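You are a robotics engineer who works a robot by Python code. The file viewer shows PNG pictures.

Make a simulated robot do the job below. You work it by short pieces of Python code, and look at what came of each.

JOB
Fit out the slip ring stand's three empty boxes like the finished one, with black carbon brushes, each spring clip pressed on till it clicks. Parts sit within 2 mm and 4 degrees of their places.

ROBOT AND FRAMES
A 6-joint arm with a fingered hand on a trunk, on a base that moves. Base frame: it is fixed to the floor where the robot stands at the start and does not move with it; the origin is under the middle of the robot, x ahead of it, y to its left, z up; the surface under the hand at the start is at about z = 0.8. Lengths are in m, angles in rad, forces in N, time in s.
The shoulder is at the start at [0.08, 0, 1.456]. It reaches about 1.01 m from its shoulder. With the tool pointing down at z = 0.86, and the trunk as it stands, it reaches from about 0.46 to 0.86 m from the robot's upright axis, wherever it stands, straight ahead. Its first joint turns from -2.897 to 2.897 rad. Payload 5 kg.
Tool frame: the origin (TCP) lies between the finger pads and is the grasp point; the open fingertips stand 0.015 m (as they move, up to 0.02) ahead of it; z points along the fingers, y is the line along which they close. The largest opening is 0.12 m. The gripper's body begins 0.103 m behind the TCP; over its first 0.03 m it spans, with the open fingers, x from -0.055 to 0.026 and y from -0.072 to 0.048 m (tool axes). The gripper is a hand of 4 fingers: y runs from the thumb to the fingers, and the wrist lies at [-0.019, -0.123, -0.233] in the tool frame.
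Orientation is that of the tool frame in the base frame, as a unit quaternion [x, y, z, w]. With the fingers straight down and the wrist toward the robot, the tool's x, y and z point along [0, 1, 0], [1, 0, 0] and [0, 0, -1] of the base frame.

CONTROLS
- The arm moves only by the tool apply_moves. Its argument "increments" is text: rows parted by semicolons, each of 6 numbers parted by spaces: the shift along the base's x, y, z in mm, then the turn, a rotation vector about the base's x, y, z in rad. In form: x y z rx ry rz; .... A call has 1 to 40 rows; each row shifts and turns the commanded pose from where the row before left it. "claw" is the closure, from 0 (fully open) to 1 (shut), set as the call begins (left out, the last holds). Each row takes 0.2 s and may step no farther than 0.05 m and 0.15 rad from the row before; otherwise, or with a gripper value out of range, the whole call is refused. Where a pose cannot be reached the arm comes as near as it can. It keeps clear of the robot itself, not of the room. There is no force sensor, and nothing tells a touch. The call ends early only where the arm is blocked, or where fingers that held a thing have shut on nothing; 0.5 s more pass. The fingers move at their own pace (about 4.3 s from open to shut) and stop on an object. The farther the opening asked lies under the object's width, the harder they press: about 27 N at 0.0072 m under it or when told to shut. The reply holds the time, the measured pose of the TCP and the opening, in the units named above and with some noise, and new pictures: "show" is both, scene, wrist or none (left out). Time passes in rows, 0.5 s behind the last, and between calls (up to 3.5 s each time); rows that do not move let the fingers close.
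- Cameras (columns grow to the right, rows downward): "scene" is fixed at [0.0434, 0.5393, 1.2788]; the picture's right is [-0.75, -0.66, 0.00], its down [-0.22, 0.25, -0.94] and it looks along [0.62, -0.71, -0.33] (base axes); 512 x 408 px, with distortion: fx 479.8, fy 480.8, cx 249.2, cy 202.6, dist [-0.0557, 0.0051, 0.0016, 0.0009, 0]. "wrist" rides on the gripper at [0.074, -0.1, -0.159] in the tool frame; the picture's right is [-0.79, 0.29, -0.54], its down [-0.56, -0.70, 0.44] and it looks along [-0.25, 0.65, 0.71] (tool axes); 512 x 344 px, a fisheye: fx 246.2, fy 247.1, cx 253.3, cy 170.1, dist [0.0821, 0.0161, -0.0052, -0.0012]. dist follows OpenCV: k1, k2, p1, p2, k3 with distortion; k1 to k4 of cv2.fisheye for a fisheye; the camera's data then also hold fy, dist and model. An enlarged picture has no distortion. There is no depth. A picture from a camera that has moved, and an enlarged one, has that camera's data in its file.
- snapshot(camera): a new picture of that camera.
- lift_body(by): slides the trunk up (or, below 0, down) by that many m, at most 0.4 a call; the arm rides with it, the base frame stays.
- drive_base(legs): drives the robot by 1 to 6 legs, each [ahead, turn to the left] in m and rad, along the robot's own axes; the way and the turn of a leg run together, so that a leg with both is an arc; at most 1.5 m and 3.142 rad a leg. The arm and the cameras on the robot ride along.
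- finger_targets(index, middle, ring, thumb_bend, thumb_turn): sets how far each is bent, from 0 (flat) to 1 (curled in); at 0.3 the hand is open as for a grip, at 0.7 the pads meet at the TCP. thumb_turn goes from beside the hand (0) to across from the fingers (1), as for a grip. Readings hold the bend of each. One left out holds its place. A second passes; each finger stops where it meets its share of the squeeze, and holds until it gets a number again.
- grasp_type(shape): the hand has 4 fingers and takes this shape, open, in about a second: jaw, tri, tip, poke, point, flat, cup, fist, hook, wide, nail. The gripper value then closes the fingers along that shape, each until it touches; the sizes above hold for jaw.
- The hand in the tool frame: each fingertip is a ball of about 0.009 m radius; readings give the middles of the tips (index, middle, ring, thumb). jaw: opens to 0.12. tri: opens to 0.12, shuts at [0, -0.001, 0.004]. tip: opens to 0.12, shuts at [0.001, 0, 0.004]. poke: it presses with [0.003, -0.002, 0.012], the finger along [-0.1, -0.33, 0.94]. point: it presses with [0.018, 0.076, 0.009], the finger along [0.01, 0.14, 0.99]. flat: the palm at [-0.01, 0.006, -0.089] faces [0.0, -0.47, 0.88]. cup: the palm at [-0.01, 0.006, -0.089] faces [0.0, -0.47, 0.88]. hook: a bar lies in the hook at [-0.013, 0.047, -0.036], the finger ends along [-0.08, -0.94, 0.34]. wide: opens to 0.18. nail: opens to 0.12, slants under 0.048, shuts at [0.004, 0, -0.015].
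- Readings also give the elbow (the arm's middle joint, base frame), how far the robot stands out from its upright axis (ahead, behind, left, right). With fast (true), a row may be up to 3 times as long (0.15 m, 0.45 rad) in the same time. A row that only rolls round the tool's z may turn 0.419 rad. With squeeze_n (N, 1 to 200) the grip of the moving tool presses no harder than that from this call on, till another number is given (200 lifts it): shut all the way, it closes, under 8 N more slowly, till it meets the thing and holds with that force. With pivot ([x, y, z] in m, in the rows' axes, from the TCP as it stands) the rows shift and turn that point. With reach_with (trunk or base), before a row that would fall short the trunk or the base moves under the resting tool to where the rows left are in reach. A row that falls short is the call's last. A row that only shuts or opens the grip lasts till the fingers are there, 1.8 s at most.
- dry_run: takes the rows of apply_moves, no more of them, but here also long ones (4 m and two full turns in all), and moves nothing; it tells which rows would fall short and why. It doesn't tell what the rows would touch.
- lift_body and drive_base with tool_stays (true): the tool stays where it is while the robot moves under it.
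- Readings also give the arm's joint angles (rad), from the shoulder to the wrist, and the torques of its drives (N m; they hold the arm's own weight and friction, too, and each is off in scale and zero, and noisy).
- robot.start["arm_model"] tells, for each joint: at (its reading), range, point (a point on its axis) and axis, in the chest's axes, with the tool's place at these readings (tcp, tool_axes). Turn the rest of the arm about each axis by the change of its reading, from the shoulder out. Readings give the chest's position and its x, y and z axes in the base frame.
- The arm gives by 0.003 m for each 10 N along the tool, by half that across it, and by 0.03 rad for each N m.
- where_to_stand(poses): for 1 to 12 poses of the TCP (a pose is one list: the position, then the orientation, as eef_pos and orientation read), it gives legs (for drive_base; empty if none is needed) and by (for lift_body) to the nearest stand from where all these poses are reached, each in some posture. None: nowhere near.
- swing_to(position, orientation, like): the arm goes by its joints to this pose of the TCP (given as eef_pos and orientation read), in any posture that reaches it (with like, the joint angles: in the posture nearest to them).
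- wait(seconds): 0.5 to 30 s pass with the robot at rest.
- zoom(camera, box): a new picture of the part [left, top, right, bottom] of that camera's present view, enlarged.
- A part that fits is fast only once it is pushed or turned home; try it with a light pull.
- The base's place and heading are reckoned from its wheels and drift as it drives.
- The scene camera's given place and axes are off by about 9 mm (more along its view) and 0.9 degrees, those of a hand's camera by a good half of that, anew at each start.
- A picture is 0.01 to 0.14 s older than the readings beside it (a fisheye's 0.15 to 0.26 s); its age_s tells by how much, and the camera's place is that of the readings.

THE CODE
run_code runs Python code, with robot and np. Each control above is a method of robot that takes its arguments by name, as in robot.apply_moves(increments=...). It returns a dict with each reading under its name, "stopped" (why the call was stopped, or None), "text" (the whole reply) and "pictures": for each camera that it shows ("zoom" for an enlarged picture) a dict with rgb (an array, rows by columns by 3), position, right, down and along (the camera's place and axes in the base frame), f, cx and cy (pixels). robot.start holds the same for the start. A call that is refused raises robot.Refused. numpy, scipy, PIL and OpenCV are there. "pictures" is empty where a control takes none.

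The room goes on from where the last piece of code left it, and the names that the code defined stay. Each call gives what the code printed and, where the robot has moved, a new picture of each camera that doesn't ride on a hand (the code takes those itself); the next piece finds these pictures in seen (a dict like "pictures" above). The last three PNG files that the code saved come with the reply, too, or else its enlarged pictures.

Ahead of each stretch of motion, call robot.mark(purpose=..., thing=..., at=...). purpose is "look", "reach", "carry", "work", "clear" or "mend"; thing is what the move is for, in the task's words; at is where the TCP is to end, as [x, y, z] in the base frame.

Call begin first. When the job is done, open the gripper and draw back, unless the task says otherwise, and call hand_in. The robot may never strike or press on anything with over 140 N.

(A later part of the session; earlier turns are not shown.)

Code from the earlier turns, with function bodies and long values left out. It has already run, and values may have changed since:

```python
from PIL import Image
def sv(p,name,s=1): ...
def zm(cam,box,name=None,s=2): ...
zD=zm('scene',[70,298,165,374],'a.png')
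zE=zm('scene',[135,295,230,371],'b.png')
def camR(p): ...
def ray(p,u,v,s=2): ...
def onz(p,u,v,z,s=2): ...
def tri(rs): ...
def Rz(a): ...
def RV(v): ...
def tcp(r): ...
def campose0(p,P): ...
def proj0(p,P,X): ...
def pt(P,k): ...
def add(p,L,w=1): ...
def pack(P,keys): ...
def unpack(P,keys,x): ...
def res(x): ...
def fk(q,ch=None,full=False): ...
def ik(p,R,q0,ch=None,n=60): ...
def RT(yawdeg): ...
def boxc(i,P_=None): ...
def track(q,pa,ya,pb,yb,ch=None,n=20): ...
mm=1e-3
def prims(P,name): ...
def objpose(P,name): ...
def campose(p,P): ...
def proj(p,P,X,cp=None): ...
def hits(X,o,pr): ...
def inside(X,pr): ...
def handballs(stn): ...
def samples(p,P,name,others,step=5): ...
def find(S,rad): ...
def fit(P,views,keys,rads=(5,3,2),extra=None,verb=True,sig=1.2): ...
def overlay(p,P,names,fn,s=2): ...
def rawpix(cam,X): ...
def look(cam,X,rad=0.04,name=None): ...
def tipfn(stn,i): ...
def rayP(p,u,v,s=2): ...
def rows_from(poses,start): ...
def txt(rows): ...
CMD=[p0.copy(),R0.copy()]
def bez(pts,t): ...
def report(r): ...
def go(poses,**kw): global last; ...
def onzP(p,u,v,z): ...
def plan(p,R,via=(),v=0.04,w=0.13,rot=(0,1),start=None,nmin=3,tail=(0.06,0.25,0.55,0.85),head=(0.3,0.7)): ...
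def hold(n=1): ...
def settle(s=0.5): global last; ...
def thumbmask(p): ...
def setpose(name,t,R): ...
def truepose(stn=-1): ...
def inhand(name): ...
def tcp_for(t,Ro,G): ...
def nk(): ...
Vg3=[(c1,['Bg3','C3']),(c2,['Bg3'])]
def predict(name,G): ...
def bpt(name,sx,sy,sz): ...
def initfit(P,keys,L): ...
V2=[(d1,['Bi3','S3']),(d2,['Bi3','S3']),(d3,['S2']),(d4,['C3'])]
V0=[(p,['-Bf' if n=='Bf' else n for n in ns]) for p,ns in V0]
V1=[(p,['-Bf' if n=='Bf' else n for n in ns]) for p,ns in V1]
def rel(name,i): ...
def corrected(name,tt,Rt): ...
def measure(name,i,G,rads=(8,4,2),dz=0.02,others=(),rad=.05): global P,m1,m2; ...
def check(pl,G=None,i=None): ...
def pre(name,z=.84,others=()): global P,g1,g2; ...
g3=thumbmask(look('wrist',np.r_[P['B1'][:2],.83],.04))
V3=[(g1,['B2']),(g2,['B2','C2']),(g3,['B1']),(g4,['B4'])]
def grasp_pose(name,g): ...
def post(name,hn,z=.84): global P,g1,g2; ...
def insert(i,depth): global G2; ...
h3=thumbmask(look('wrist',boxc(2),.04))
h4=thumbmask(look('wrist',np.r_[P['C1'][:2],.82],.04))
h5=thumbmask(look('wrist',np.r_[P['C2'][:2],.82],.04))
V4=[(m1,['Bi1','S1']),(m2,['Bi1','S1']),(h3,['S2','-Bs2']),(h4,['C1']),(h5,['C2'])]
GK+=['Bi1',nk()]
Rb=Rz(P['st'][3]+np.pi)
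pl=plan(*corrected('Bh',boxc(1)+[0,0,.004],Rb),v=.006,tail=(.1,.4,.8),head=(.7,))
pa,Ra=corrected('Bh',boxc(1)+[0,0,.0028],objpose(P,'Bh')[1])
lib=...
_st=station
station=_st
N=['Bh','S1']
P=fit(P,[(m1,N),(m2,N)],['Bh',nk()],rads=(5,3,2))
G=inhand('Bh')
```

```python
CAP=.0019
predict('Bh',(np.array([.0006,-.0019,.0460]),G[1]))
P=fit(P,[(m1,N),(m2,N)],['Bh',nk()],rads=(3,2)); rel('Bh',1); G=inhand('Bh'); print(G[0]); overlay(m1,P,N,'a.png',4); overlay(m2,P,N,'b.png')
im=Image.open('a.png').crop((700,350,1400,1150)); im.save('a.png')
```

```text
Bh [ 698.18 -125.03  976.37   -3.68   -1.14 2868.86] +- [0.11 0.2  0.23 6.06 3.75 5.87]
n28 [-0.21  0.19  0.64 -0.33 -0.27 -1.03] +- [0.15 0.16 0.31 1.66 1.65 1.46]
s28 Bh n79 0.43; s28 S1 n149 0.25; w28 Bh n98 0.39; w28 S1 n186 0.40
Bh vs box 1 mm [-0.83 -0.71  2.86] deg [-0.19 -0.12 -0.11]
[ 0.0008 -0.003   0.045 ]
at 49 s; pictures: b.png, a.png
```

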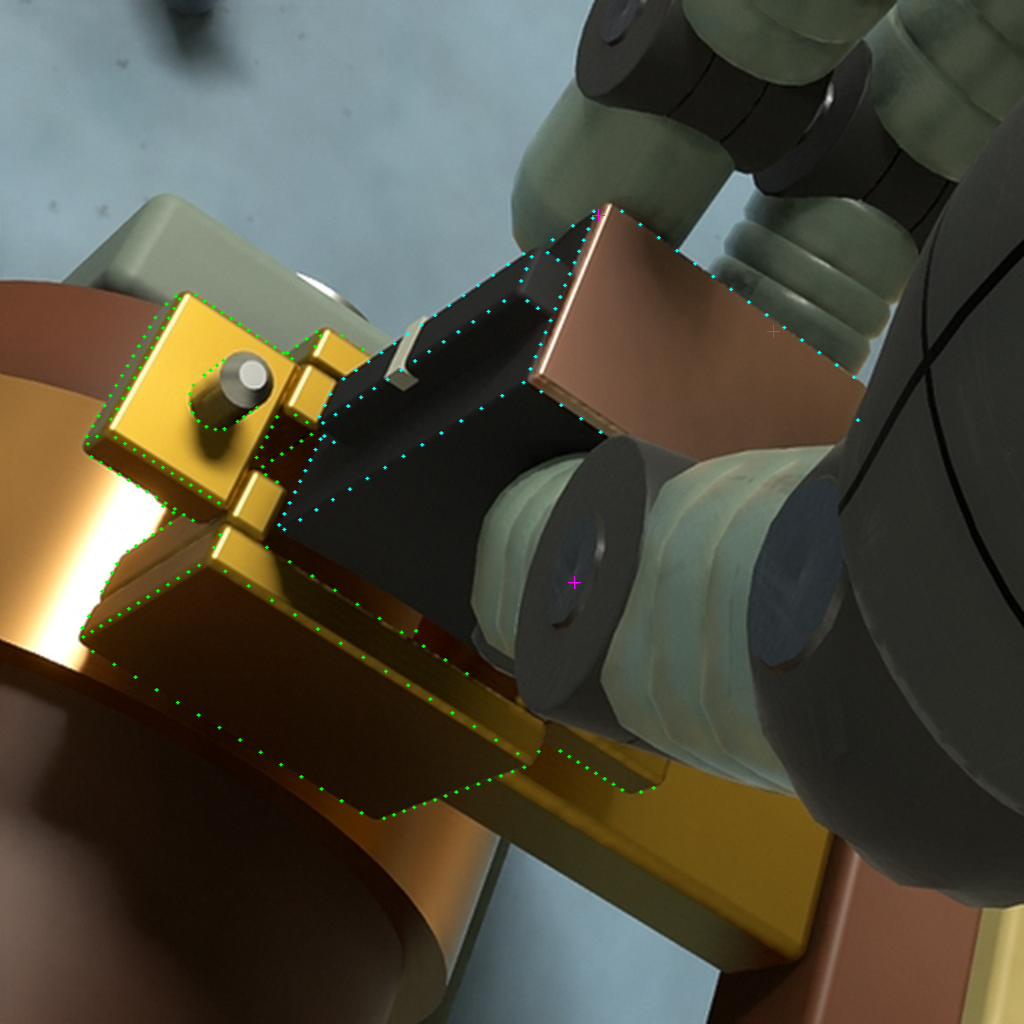

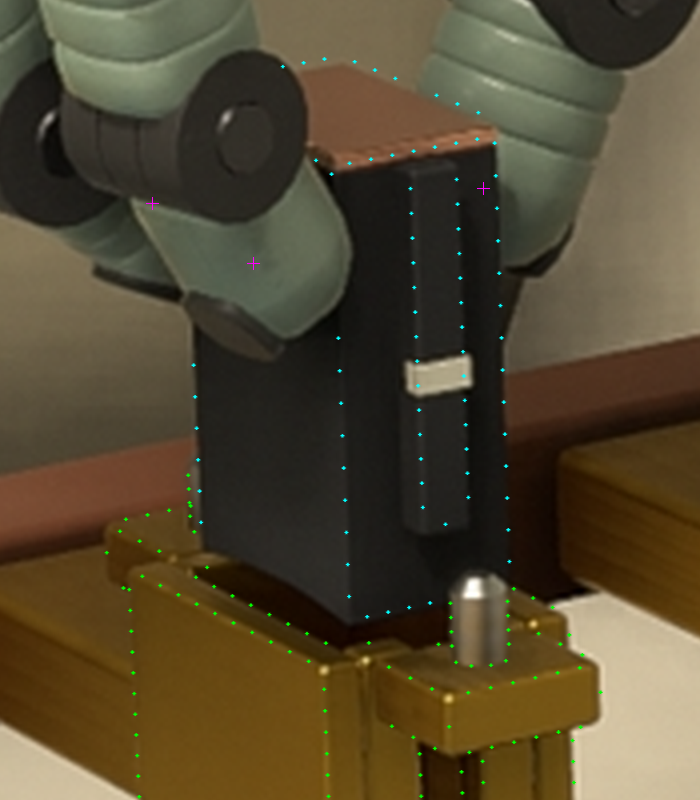

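```python
r=settle(0.7); G=measure('Bh',1,(np.array([.0006,-.0019,.0460]),G[1]),rads=(5,3,2)); print(m1['age_s'],m2['age_s'])
```

```text
t 49.7 stopped None pos [ 0.6962 -0.124   1.0203] err mm [-1.22 -0.93 -1.07] rot mrad [-2.1 -0.1 -3.5] width 0.013
 tips [[0.0114, 0.0163, 0.0054], [-0.0103, 0.0155, 0.0043], [-0.0321, -0.0057, -0.078], [0.0011, -0.0187, 0.0046]] bend [0.65, 0.66, 1.0, 0.65, 1.0]
 q [0.401, 0.782, 0.0, 1.066, 0.714, -1.869, -1.527] tq [-3.06, 28.25, 3.02, 12.34, 1.42, 0.29, -0.07] chest [0.0005, 0.0002, 1.4554]
 cam-derived err mm [ 1.29 -0.88 -0.36] [-1.1 -0.6 -1.4]
Bh [ 698.47 -125.22  975.62    3.79   -1.03 2868.41] +- [0.1  0.17 0.14 4.66 3.36 5.36]
n29 [-0.57 -0.94  0.65 -1.3   0.82 -1.11] +- [0.15 0.16 0.3  1.66 1.6  1.51]
s29 Bh n78 0.22; s29 S1 n149 0.25; w29 Bh n100 0.25; w29 S1 n180 0.45
Bh vs box 1 mm [-0.5  -0.82  2.11] deg [ 0.23  0.   -0.13]
in hand [ 0.0005 -0.0019  0.046 ] [-0.4855  0.0722  0.0439]
0.047 0.219
at 50 s; pictures: scene, a.png, b.png
```

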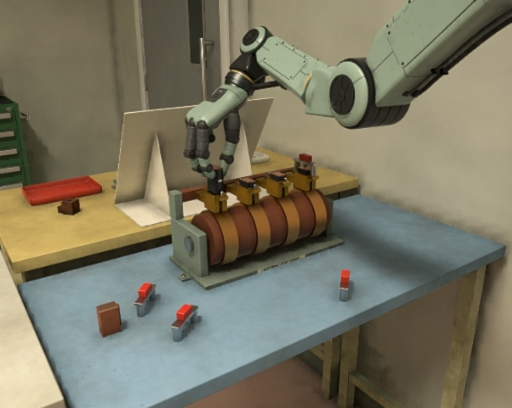

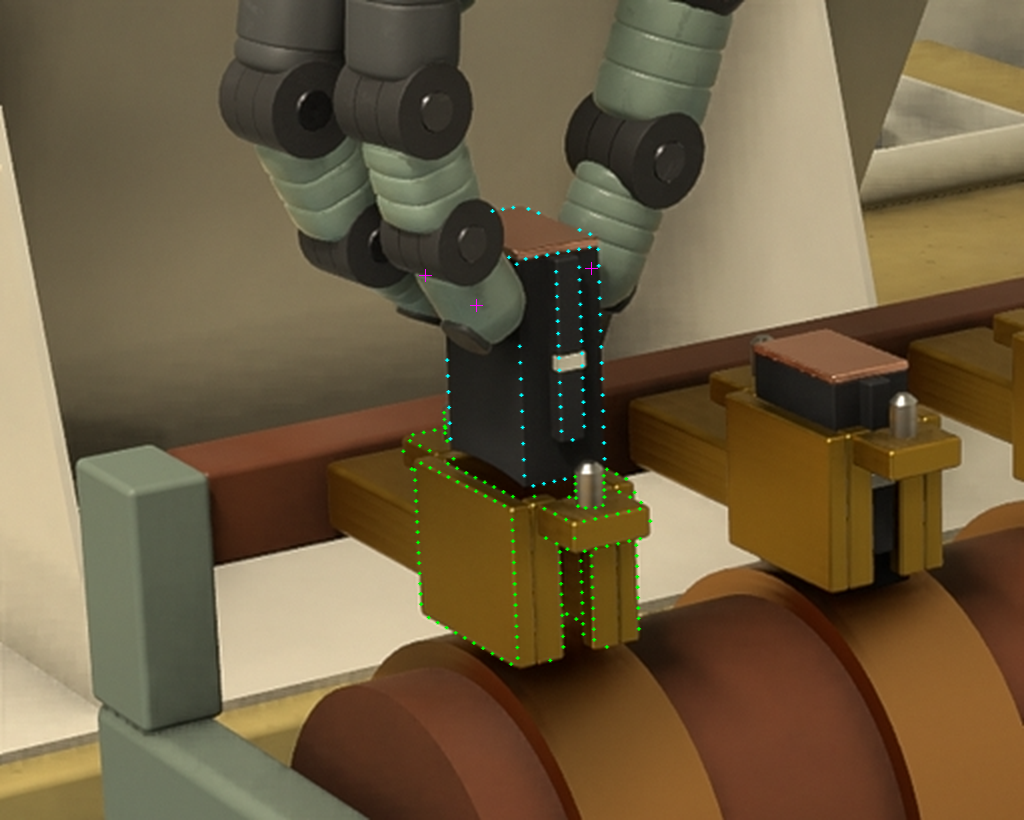

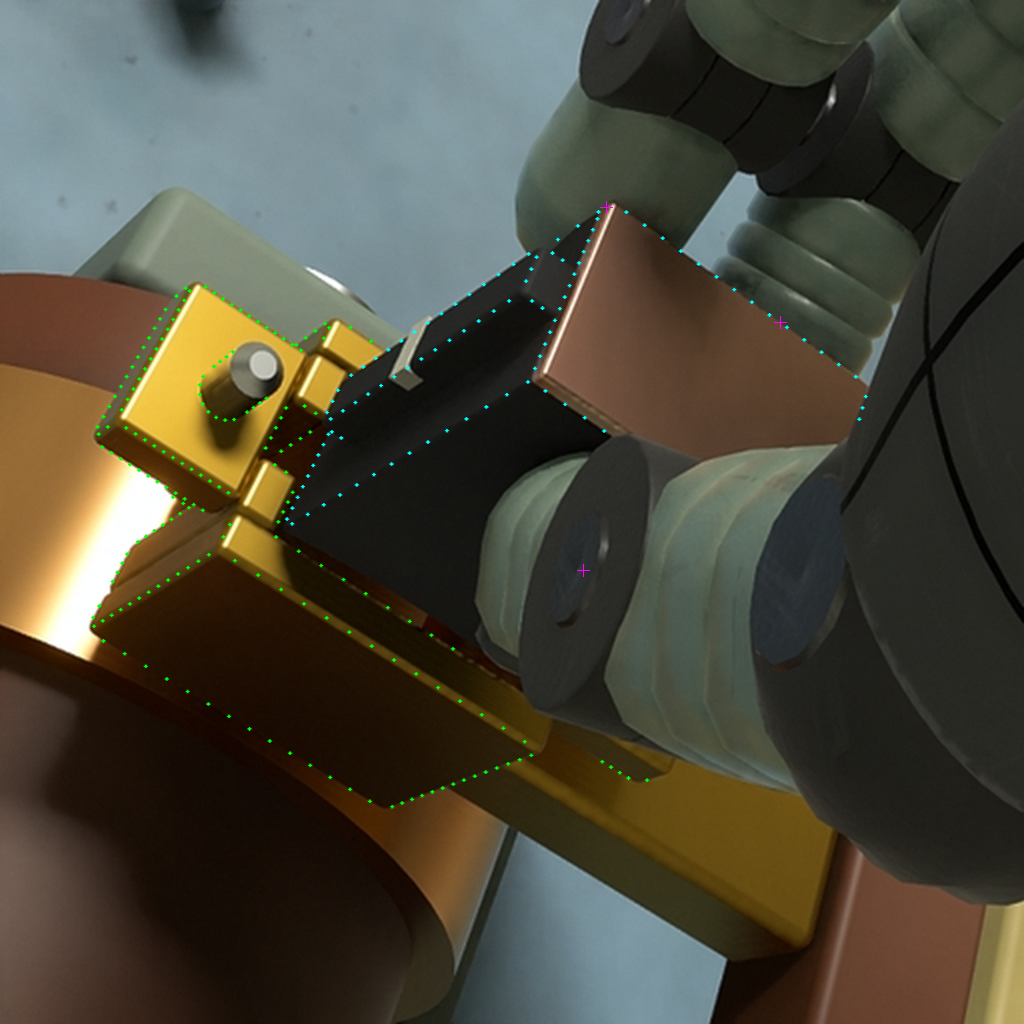

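```python
Rs=Rz(P['st'][3]); pa=CMD[0]+Rs@np.array([.00045,.0006,0]); Ra=CMD[1].copy()
r=go([(pa-[0,0,z*mm],Ra) for z in (0.4,1.2,2.2,3.4,4.8,6,6)]); G2=measure('Bh',1,G,rads=(8,4,2))
```

```text
7 rows
t 51.2 stopped None pos [ 0.6971 -0.1249  1.015 ] err mm [-0.92 -2.29 -0.37] rot mrad [-2.1 -0.1 -3.5] width 0.013
 tips [[0.0114, 0.0163, 0.0054], [-0.0103, 0.0155, 0.0043], [-0.0321, -0.0057, -0.078], [0.0011, -0.0187, 0.0046]] bend [0.65, 0.66, 1.0, 0.65, 1.0]
 q [0.401, 0.782, 0.0, 1.049, 0.71, -1.855, -1.539] tq [-3.73, 28.75, 3.78, 12.25, 1.4, 0.28, -0.22] chest [0.0005, 0.0003, 1.4554]
 cam-derived err mm [ 0.67 -1.28 -1.35] [-3.2  0.5  0.4]
Bh [ 699.48 -124.99  970.02   -1.59    0.21 2871.38] +- [0.14 0.22 0.17 5.99 4.33 6.02]
n30 [ 0.93 -0.01  1.22 -0.35 -0.49 -1.55] +- [0.15 0.19 0.35 1.75 1.67 1.75]
s30 Bh n73 0.35; s30 S1 n140 0.26; w30 Bh n93 0.44; w30 S1 n164 0.55
Bh vs box 1 mm [ 0.41 -0.33 -3.49] deg [-0.09 -0.01  0.04]
in hand [ 0.0008 -0.0027  0.0452] [ 0.2535  0.0249 -0.0977]
at 51 s; pictures: scene, a.png, b.png
```

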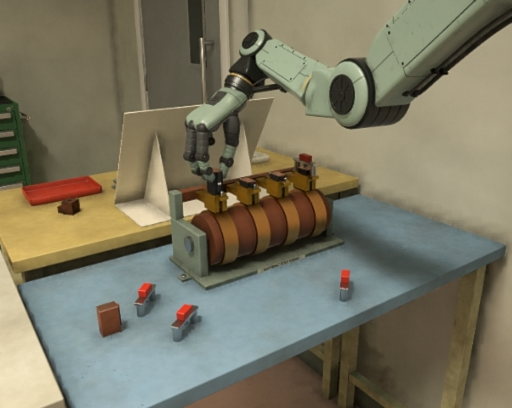

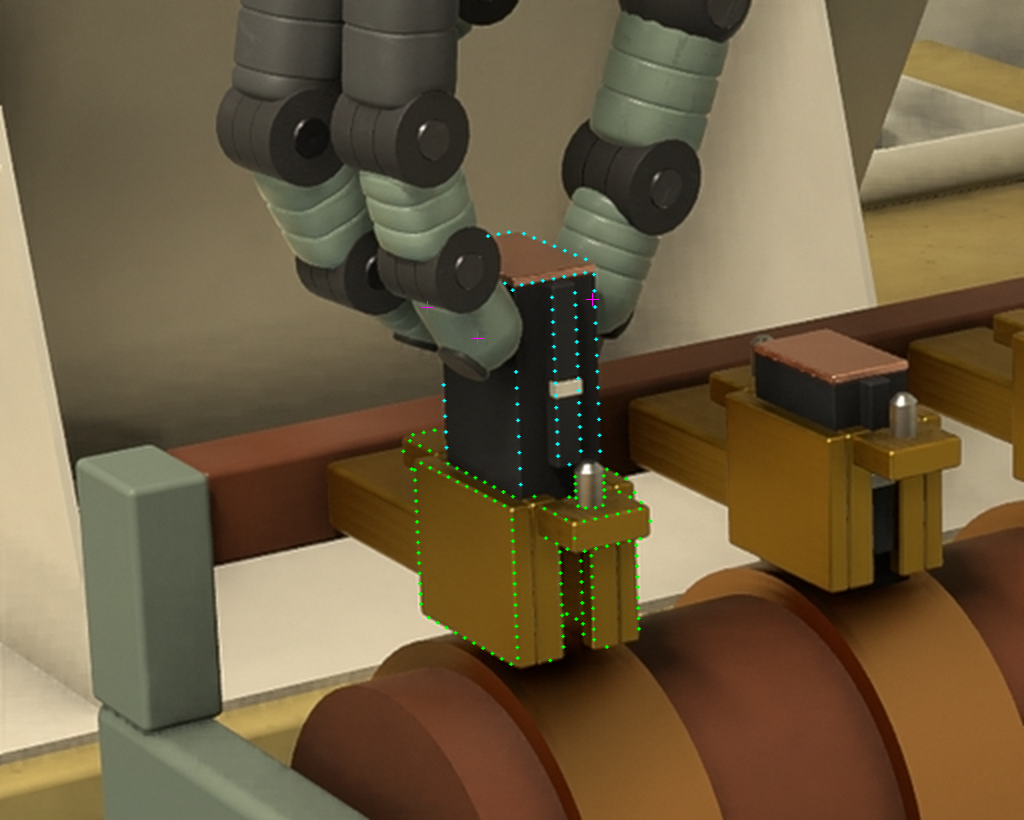

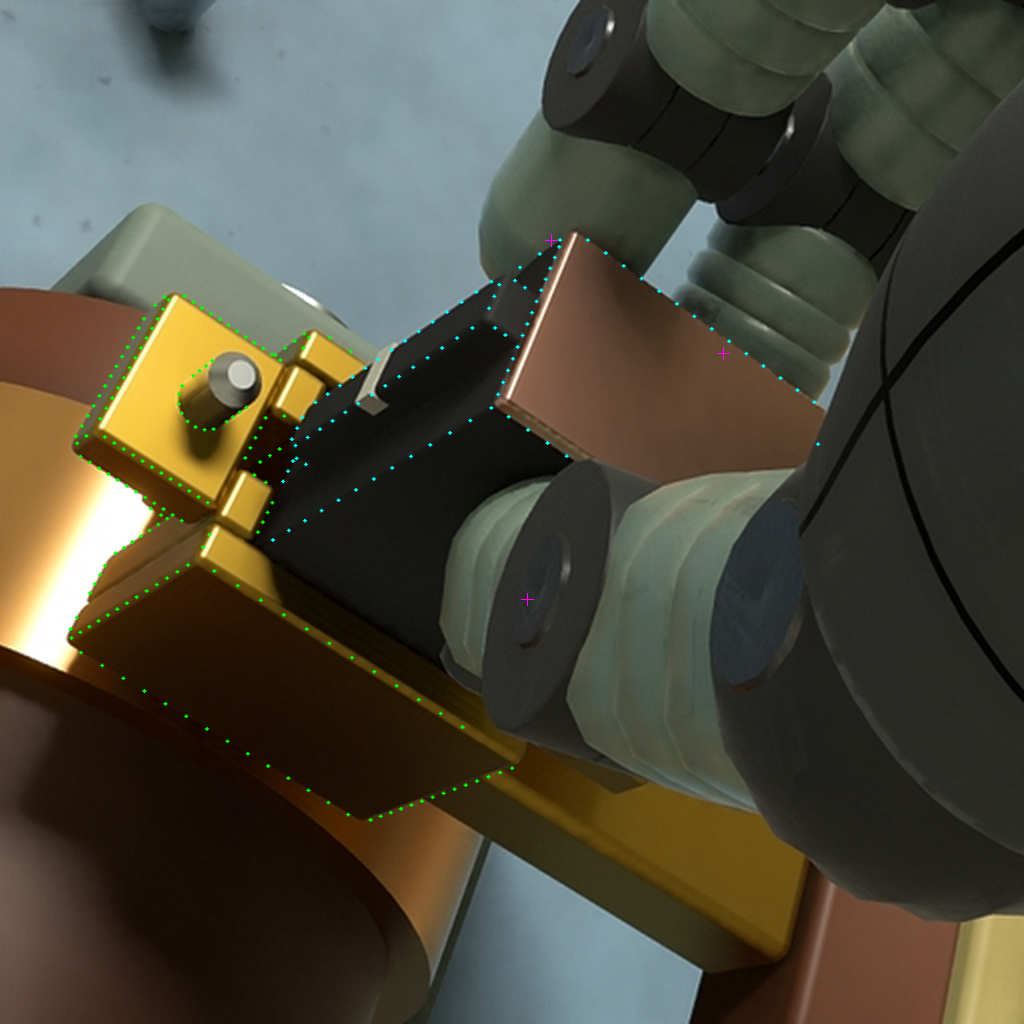

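```python
pa=CMD[0]+Rs@np.array([-.0002,0,0])
r=go([(pa-[0,0,z*mm],Ra) for z in (2.2,5,9,15,21,24.5)]); G2=measure('Bh',1,G,dz=.01)
```

```text
6 rows
t 52.7 stopped None pos [ 0.6978 -0.1235  0.9894] err mm [-0.03 -0.94 -1.47] rot mrad [-2.1 -0.1 -3.5] width 0.013
 tips [[0.0114, 0.0163, 0.0054], [-0.0103, 0.0155, 0.0043], [-0.0321, -0.0057, -0.078], [0.0011, -0.0187, 0.0046]] bend [0.65, 0.66, 1.0, 0.65, 1.0]
 q [0.4, 0.771, 0.0, 0.995, 0.698, -1.806, -1.581] tq [-3.05, 27.99, 2.69, 12.36, 1.46, 0.18, -0.14] chest [0.0005, 0.0002, 1.4554]
 cam-derived err mm [ 0.51 -1.09 -1.06] [-1.8 -0.2 -1.3]
Bh [ 699.52 -124.1   942.48   13.5    -7.76 2864.38] +- [ 0.58  0.71  0.38 16.45 13.69 11.74]
n31 [ 0.01 -1.05 -0.58 -0.56 -0.39  0.25] +- [0.16 0.2  0.39 1.91 1.92 1.89]
s31 Bh n28 1.07; s31 S1 n117 0.24; w31 Bh n57 0.27; w31 S1 n101 0.83
Bh vs box 1 mm [  0.22   0.54 -31.03] deg [ 0.87 -0.22 -0.36]
in hand [-0.0001 -0.0009  0.0468] [-0.6153 -0.2075  0.3205]
at 53 s; pictures: scene, a.png, b.png
```

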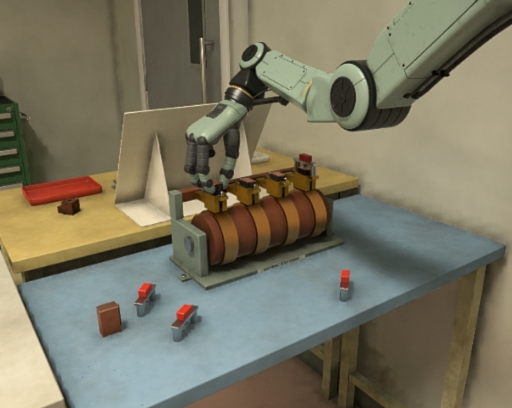

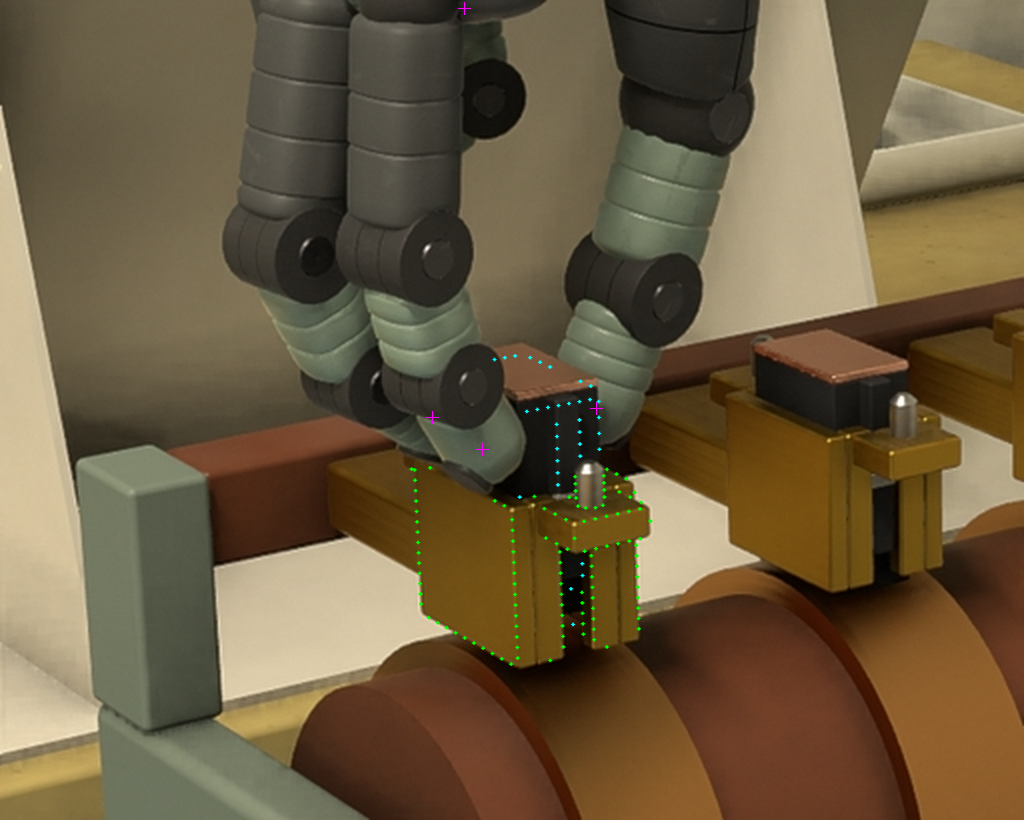

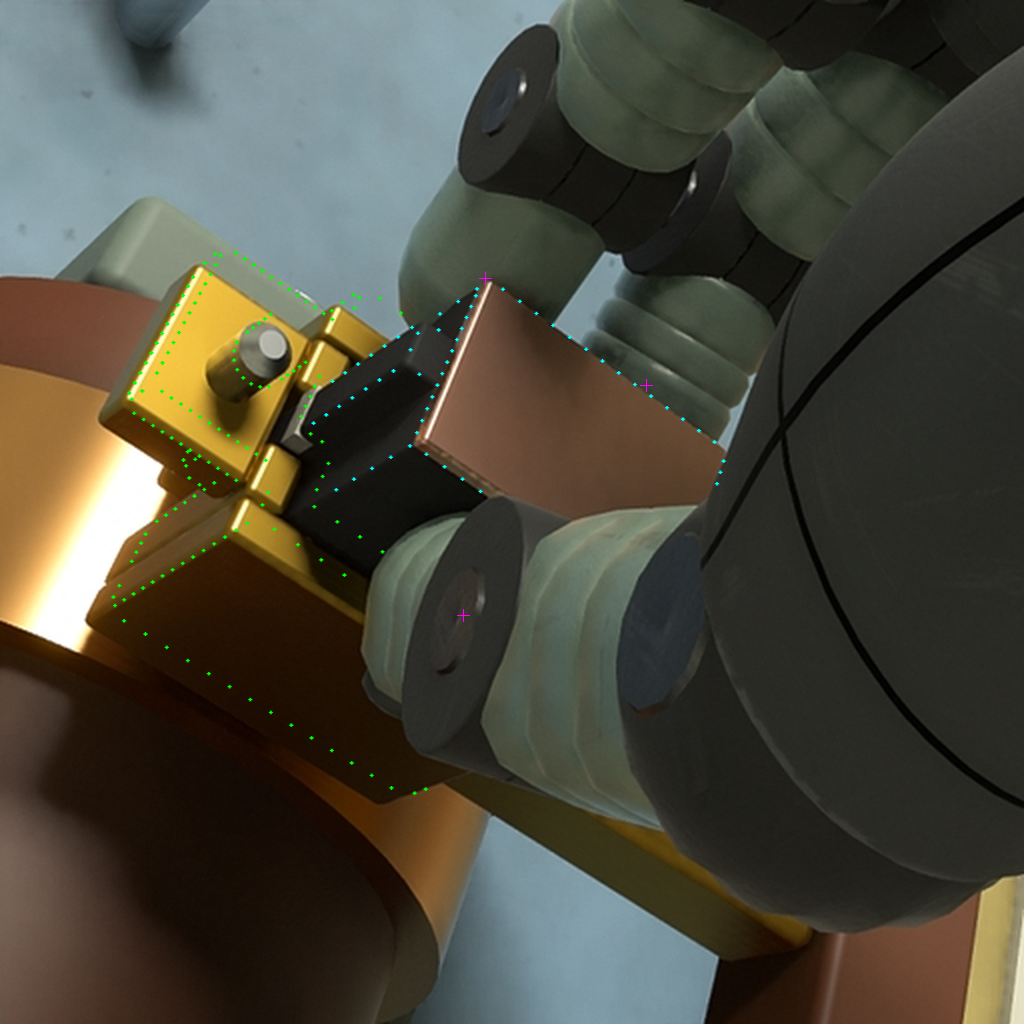

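```python
robot.mark(purpose='clear',thing='black carbon brush',at=[float(v) for v in CMD[0]])
r=go(hold(1),claw=0.70)
for i in (1,2,3): setpose('Bs%d'%i,boxc(i)+[0,0,-.0403],Rb)
setpose('Bf',boxc(4)+[0,0,-.0403],Rb)
Rg=RT(np.degrees(P['C1'][2])+90); pg=np.r_[P['C1'][:2],.868]+Rg@np.array([.0,0.001,0])
pl=plan(pg,Rg,via=[CMD[0]+[0,0,.075],CMD[0]+[-.02,0.04,.05],pg+[0,-.01,.16],pg+[0,0,.07]],v=.04,rot=(.1,.9)); check(pl,None,1)
e1=look('scene',boxc(1)+[0,0,.012]); overlay(e1,P,['Bs2','-S2','Bs1','-S1'],'a.png')
```

```text
1 rows
t 54.4 stopped None pos [ 0.6994 -0.1226  0.9919] err mm [ 1.57 -0.04  1.03] rot mrad [-2.1 -0.1 -3.5] width 0.0359
 tips [[0.0125, 0.0272, 0.0049], [-0.011, 0.0268, 0.0049], [-0.0331, -0.0082, -0.0661], [0.0005, -0.0286, 0.0023]] bend [0.58, 0.58, 0.95, 0.58, 1.0]
 q [0.4, 0.771, 0.0, 0.997, 0.698, -1.808, -1.581] tq [-3.75, 28.28, 2.69, 12.24, 1.3, 0.2, -0.11] chest [0.0004, 0.0003, 1.4554]
 cam-derived err mm [ 0.52 -1.04 -0.52] [-2.  -0.8 -1.5]
[ 0.6976 -0.1221  1.0019] 76 [-0.0019  0.0025  0.0134] [ 1.023 -1.832 -1.561] 0.0
[ 0.6954 -0.1141  1.0258] 76 [-0.0062  0.0097  0.0373] [ 1.107 -1.881 -1.497] 0.0
[ 0.6915 -0.0831  1.0366] 70 [-0.0183  0.0384  0.0481] [ 1.277 -1.868 -1.319] 0.0
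[ 0.6902 -0.0541  1.0323] 63 [-0.0273  0.0659  0.0438] [ 1.392 -1.812 -1.167] 0.0
[ 0.69   -0.0264  1.0229] 56 [-0.0349  0.0925  0.0344] [ 1.476 -1.742 -1.029] 0.0
[0.6907 0.0004 1.0092] 49 [-0.0414  0.1183  0.0207] [ 1.535 -1.661 -0.897] 0.0
[0.6919 0.0261 0.9902] 43 [-0.0472  0.1433  0.0017] [ 1.567 -1.567 -0.766] 0.0
[0.6933 0.0497 0.9631] 36 [-0.0522  0.1664 -0.0254] [ 1.565 -1.458 -0.642] 0.0
[0.6945 0.0656 0.9301] 32 [-0.0553  0.182  -0.0584] [ 1.52  -1.347 -0.564] 0.0
[0.695  0.072  0.8996] 31 [-0.0566  0.1883 -0.0889] [ 1.454 -1.26  -0.56 ] 0.0
[0.6951 0.0734 0.8794] 31 [-0.0569  0.1896 -0.1091] [ 1.403 -1.206 -0.578] 0.0
[0.6951 0.0735 0.8702] 31 [-0.0569  0.1898 -0.1183] [ 1.378 -1.181 -0.587] 0.0
[0.6951 0.0735 0.868 ] 31 [-0.0569  0.1898 -0.1205] [ 1.372 -1.175 -0.589] 0.0
every row is in reach
at 54 s; pictures: scene, a.png
```

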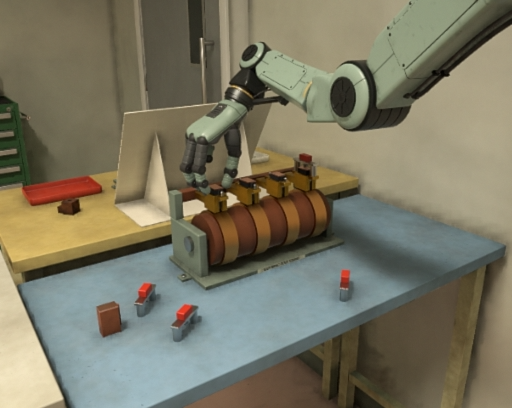

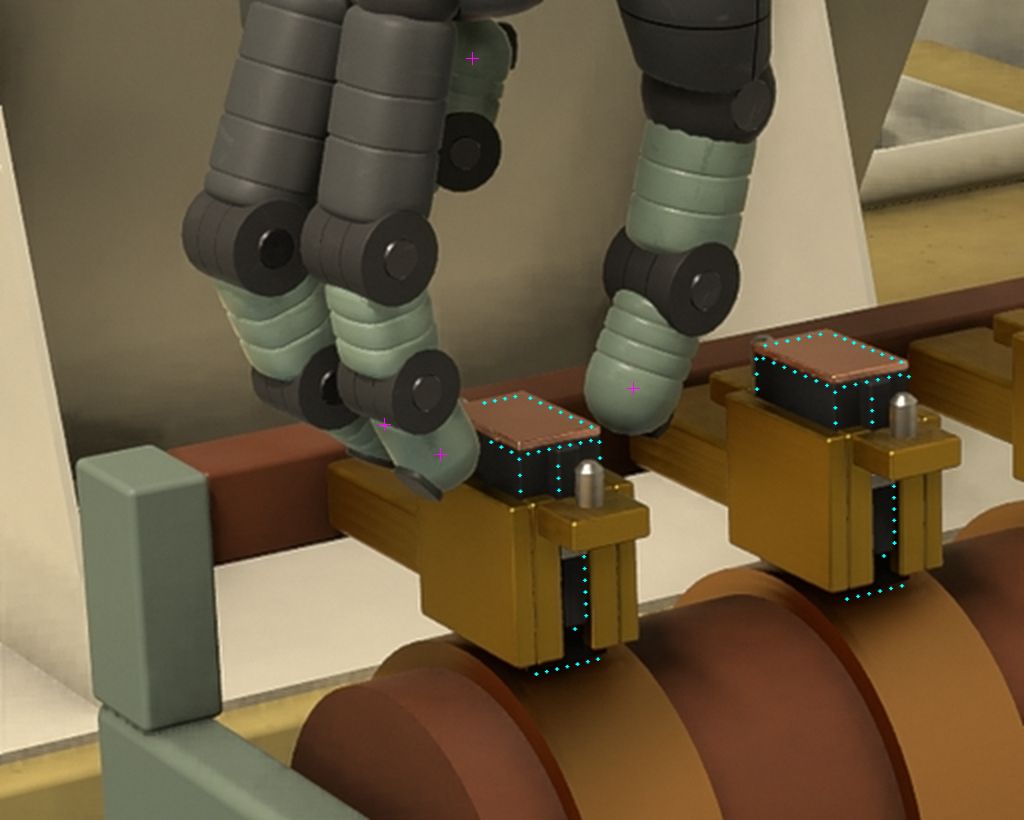

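```python
robot.mark(purpose='reach',thing='spring clip',at=[float(pg[0]),float(pg[1]),0.841])
r=go(pl,claw=0.73); pre('C1',z=.835)
```

```text
13 rows
t 57.5 stopped None pos [0.6958 0.0742 0.8669] err mm [ 0.66  0.67 -1.1 ] rot mrad [ 1.7 -1.   1.4] width 0.0316
 tips [[0.0107, 0.0246, 0.0054], [-0.011, 0.0246, 0.0042], [-0.0326, -0.0085, -0.0651], [0.0005, -0.0262, 0.0044]] bend [0.59, 0.59, 0.95, 0.6, 1.0]
 q [0.014, 0.354, 0.0, 1.367, 0.351, -1.171, -0.595] tq [-3.13, 22.48, 2.6, 12.91, 1.0, 1.26, -0.13] chest [0.0004, 0.0004, 1.4554]
 cam-derived err mm [ 0.73 -0.95 -0.28] [ 2.4 -0.4  1.2]
C1 [  694.2     73.11 -1036.94] +- [0.14 0.12 2.66]
n33 [ 0.21 -0.25  0.41 -0.36  0.07 -0.13] +- [0.27 0.15 0.41 1.74 1.86 1.88]
s33 C1 n127 0.22; w33 C1 n103 0.44
change [-0.0846  0.0911 -0.0208]
true-cmd [ 0.95 -1.2   0.13] in hand [ 0.0015 -0.0013  0.0679]
at 57 s; pictures: scene, a.png, b.png
```

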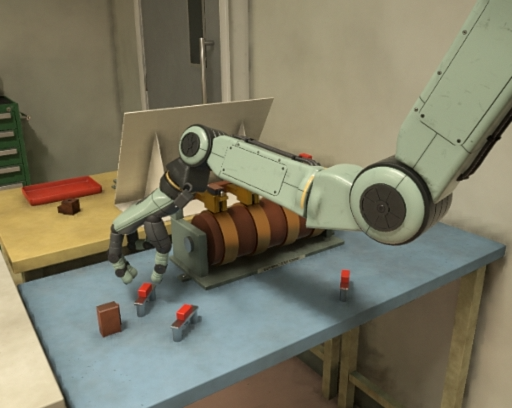

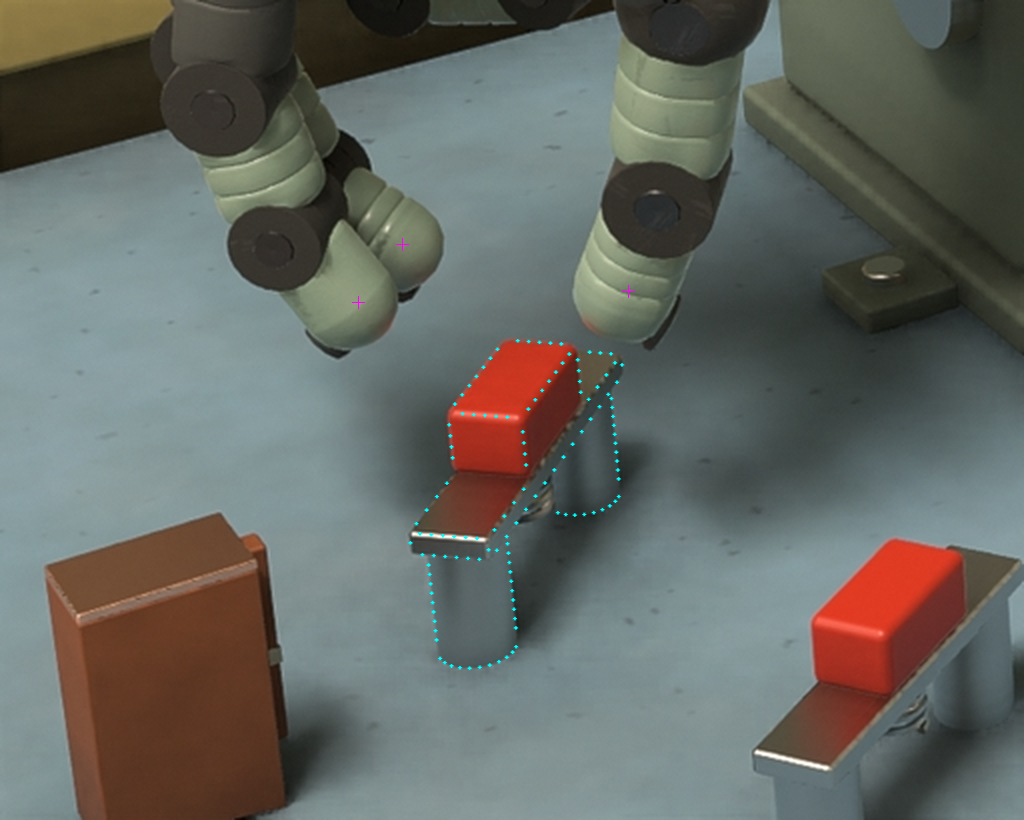

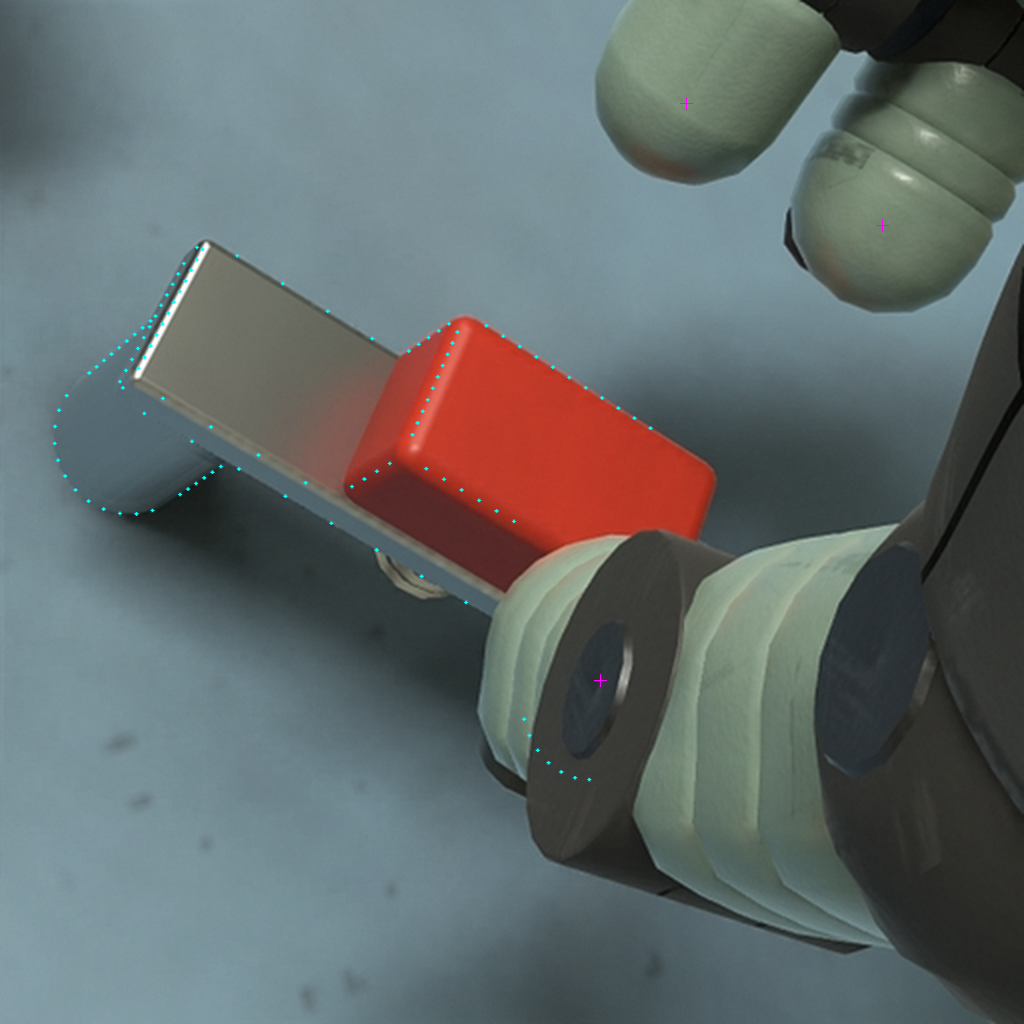

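```python
pg,Rg=grasp_pose('C1',[0,-.0008,.0412])
r=go(plan(pg,Rg,via=[pg+[0,0,.02]],v=.012,tail=(.25,.7),head=(.7,)))
r=go(hold(),claw=1.0,squeeze_n=18)
G=post('C1','Ch',z=.83)
Rc=Rz(P['st'][3])
pt_,Rt_=tcp_for(boxc(1)+[0,0,.022],Rc,G)
pl=plan(pt_,Rt_,via=[CMD[0]+[0,0,.17],CMD[0]+[0.0,0.0,.245],pt_+[-.003,.03,.02]],v=.045,w=.14,rot=(.25,.95)); check(pl,G,1)
```

```text
3 rows
t 58.4 stopped None pos [0.6947 0.0734 0.8406] err mm [ 0.76 -1.32 -0.66] rot mrad [ 1.7 -1.   1.4] width 0.0316
 tips [[0.0107, 0.0246, 0.0054], [-0.011, 0.0246, 0.0042], [-0.0326, -0.0085, -0.0651], [0.0005, -0.0262, 0.0044]] bend [0.59, 0.59, 0.95, 0.6, 1.0]
 q [0.01, 0.351, 0.0, 1.295, 0.361, -1.101, -0.62] tq [-3.19, 21.5, 2.29, 12.96, 0.89, 1.23, -0.03] chest [0.0003, 0.0004, 1.4555]
 cam-derived err mm [ 2.5  -0.67  0.5 ] [ 0.9 -1.4  2.1]
1 rows
t 60.1 stopped None pos [0.6947 0.0734 0.8402] err mm [ 0.76 -1.32 -1.06] rot mrad [ 1.7 -1.   1.4] width 0.0109
 tips [[0.01, 0.0136, 0.0052], [-0.0124, 0.0142, 0.005], [-0.0331, -0.0077, -0.0719], [0.0004, -0.0152, 0.0038]] bend [0.66, 0.67, 0.99, 0.66, 1.0]
 q [0.01, 0.351, 0.0, 1.295, 0.361, -1.1, -0.62] tq [-3.06, 22.27, 3.72, 14.07, 0.86, 1.21, -0.01] chest [0.0005, 0.0004, 1.4554]
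 cam-derived err mm [ 2.54 -0.73  0.11] [ 0.7 -2.2  2. ]
Ch [  694.79    72.44   800.43   -25.27    34.11 -1044.73] +- [0.51 0.37 0.38 3.36 4.97 3.98]
n35 [-0.67 -0.55 -0.4   0.16  0.25  0.01] +- [0.43 0.37 0.39 1.9  1.96 1.93]
s35 Ch n90 0.35; w35 Ch n99 0.35
(array([-0.0003, -0.0015,  0.0405]), array([[-0.9999, -0.0098,  0.0041],
       [-0.0096,  0.999 ,  0.0444],
       [-0.0045,  0.0443, -0.999 ]]))
[0.6939 0.0747 0.8546] 31 [-0.0591  0.1893 -0.1595] [ 1.339 -1.139 -0.601] 0.0
[0.6939 0.0745 0.8856] 31 [-0.0591  0.1891 -0.1285] [ 1.424 -1.223 -0.569] 0.0
[0.694  0.0727 0.9298] 31 [-0.0586  0.1874 -0.0842] [ 1.528 -1.339 -0.531] 0.0
[0.694  0.0664 0.9736] 31 [-0.0568  0.1814 -0.0404] [ 1.614 -1.452 -0.504] 0.0
[0.6943 0.0498 1.0144] 34 [-0.052   0.1655  0.0004] [ 1.659 -1.571 -0.554] 0.0
[0.6947 0.0253 1.0384] 42 [-0.0449  0.1422  0.0244] [ 1.631 -1.668 -0.698] 0.0
[0.6951 0.0006 1.0491] 50 [-0.0376  0.1188  0.0351] [ 1.565 -1.739 -0.847] 0.0
[ 0.6956 -0.0261  1.0537] 58 [-0.0298  0.0935  0.0396] [ 1.471 -1.802 -1.005] 0.0
[ 0.6963 -0.0566  1.0535] 65 [-0.0209  0.0646  0.0394] [ 1.348 -1.858 -1.177] 0.0
[ 0.6972 -0.0891  1.0486] 72 [-0.0113  0.0339  0.0345] [ 1.205 -1.896 -1.348] 0.0
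[ 0.6981 -0.1125  1.0419] 75 [-0.0041  0.0117  0.0278] [ 1.105 -1.902 -1.449] 0.0
[ 0.6987 -0.1226  1.0374] 75 [-0.0008  0.0021  0.0234] [ 1.068 -1.893 -1.478] 0.0
[ 0.6989 -0.1248  1.0361] 75 [ 0.    -0.     0.022] [ 1.059 -1.89  -1.485] 0.0
every row is in reach
at 60 s; pictures: scene, a.png, b.png
```

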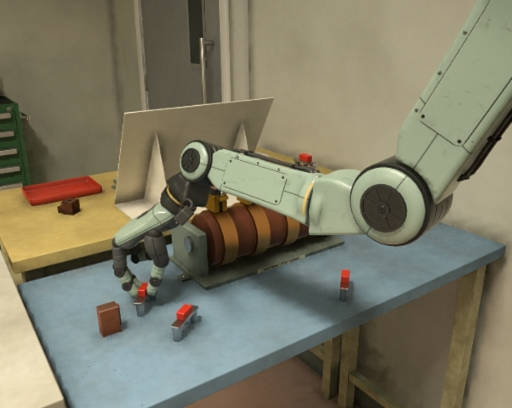

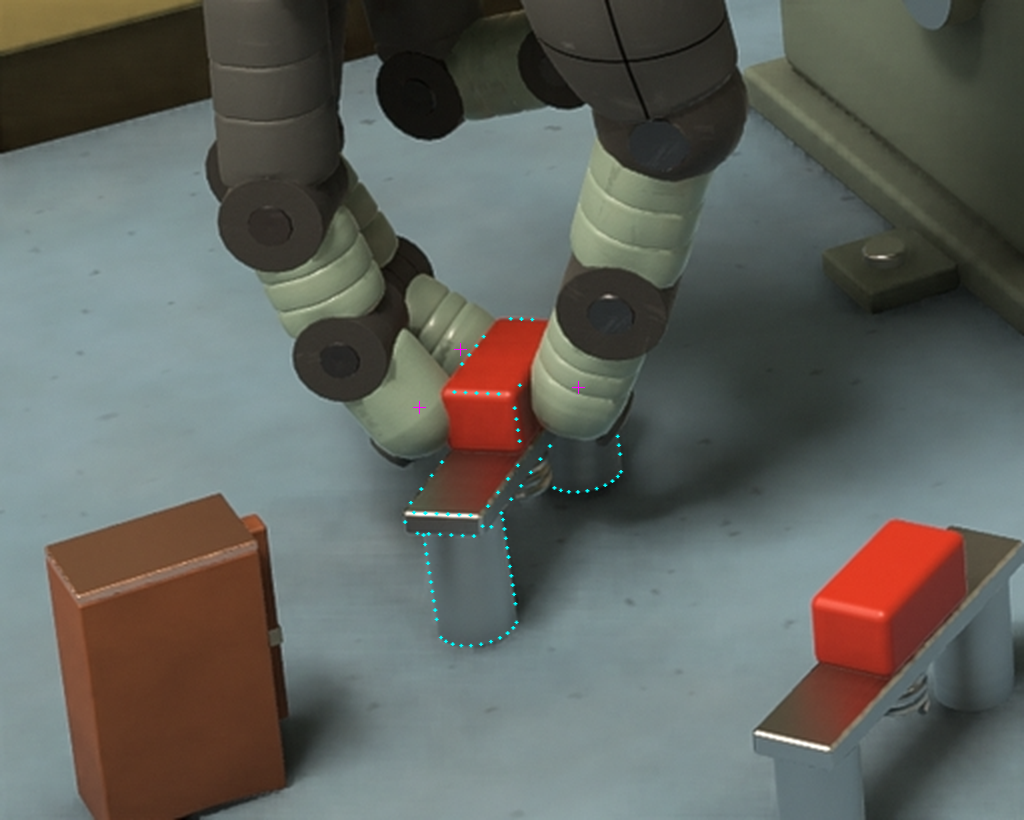

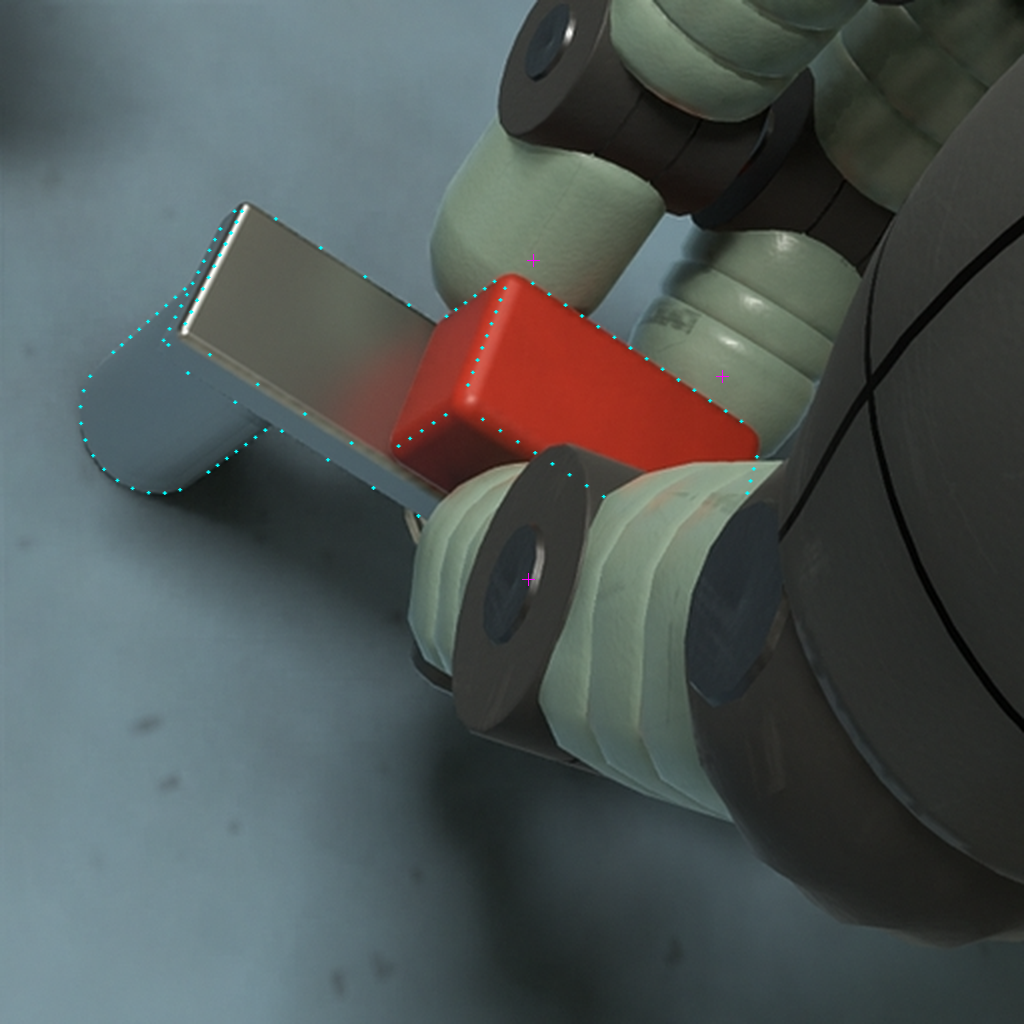

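```python
pt_=pt_+np.array([-.0008,.0012,0])
pl=plan(pt_,Rt_,via=[CMD[0]+[0,0,.16],CMD[0]+[0.0,-0.01,.23],pt_+[-.003,.03,.016]],v=.045,w=.14,rot=(.25,.95))
robot.mark(purpose='carry',thing='spring clip',at=[float(v) for v in boxc(1)+[0,0,.046]])
r=go(pl); r=settle(); G=measure('Ch',1,G,rads=(14,8,4,2),dz=.025,others=['-Bs1'],rad=.055)
```

```text
13 rows
t 63.2 stopped None pos [ 0.6979 -0.1254  1.0355] err mm [-0.22 -1.76 -0.57] rot mrad [ 1.4 -0.4 -1.7] width 0.0108
 tips [[0.01, 0.0136, 0.0052], [-0.0106, 0.0145, 0.0055], [-0.0327, -0.0048, -0.0769], [0.0004, -0.0152, 0.0038]] bend [0.66, 0.67, 1.0, 0.66, 1.0]
 q [0.405, 0.803, 0.0, 1.066, 0.726, -1.892, -1.482] tq [-3.81, 29.79, 3.16, 11.61, 1.39, 0.42, -0.03] chest [0.0004, 0.0002, 1.4554]
 cam-derived err mm [ 2.11 -1.56  0.88] [ 2.6 -1.2 -0.8]
t 63.7 stopped None pos [ 0.6983 -0.1252  1.0357] err mm [ 0.18 -1.56 -0.37] rot mrad [ 1.2 -2.4 -1.7] width 0.0108
 tips [[0.01, 0.0136, 0.0052], [-0.0106, 0.0145, 0.0055], [-0.0327, -0.0048, -0.0769], [0.0004, -0.0152, 0.0038]] bend [0.66, 0.67, 1.0, 0.66, 1.0]
 q [0.405, 0.803, 0.0, 1.066, 0.726, -1.892, -1.48] tq [-3.45, 28.66, 3.03, 12.17, 1.49, 0.31, 0.0] chest [0.0005, 0.0003, 1.4554]
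 cam-derived err mm [ 2.4  -1.31  1.06] [ 1.9 -1.6 -1.2]
Ch [ 699.64 -125.2   995.98   -0.73   -2.19 -263.4 ] +- [0.1  0.12 0.11 4.58 3.6  3.  ]
n37 [-1.23 -0.67 -0.29 -1.64  1.56 -0.59] +- [0.16 0.18 0.31 1.71 1.59 1.59]
s37 Ch n90 0.26; s37 S1 n132 0.28; w37 Ch n93 0.31; w37 S1 n167 0.70
Ch vs box 1 mm [ 0.62 -0.49 22.46] deg [-0.01 -0.13  0.43]
in hand [-0.0004 -0.0013  0.0408] [ 0.0276 -0.1077 -0.5365]
at 64 s; pictures: scene, a.png, b.png
```

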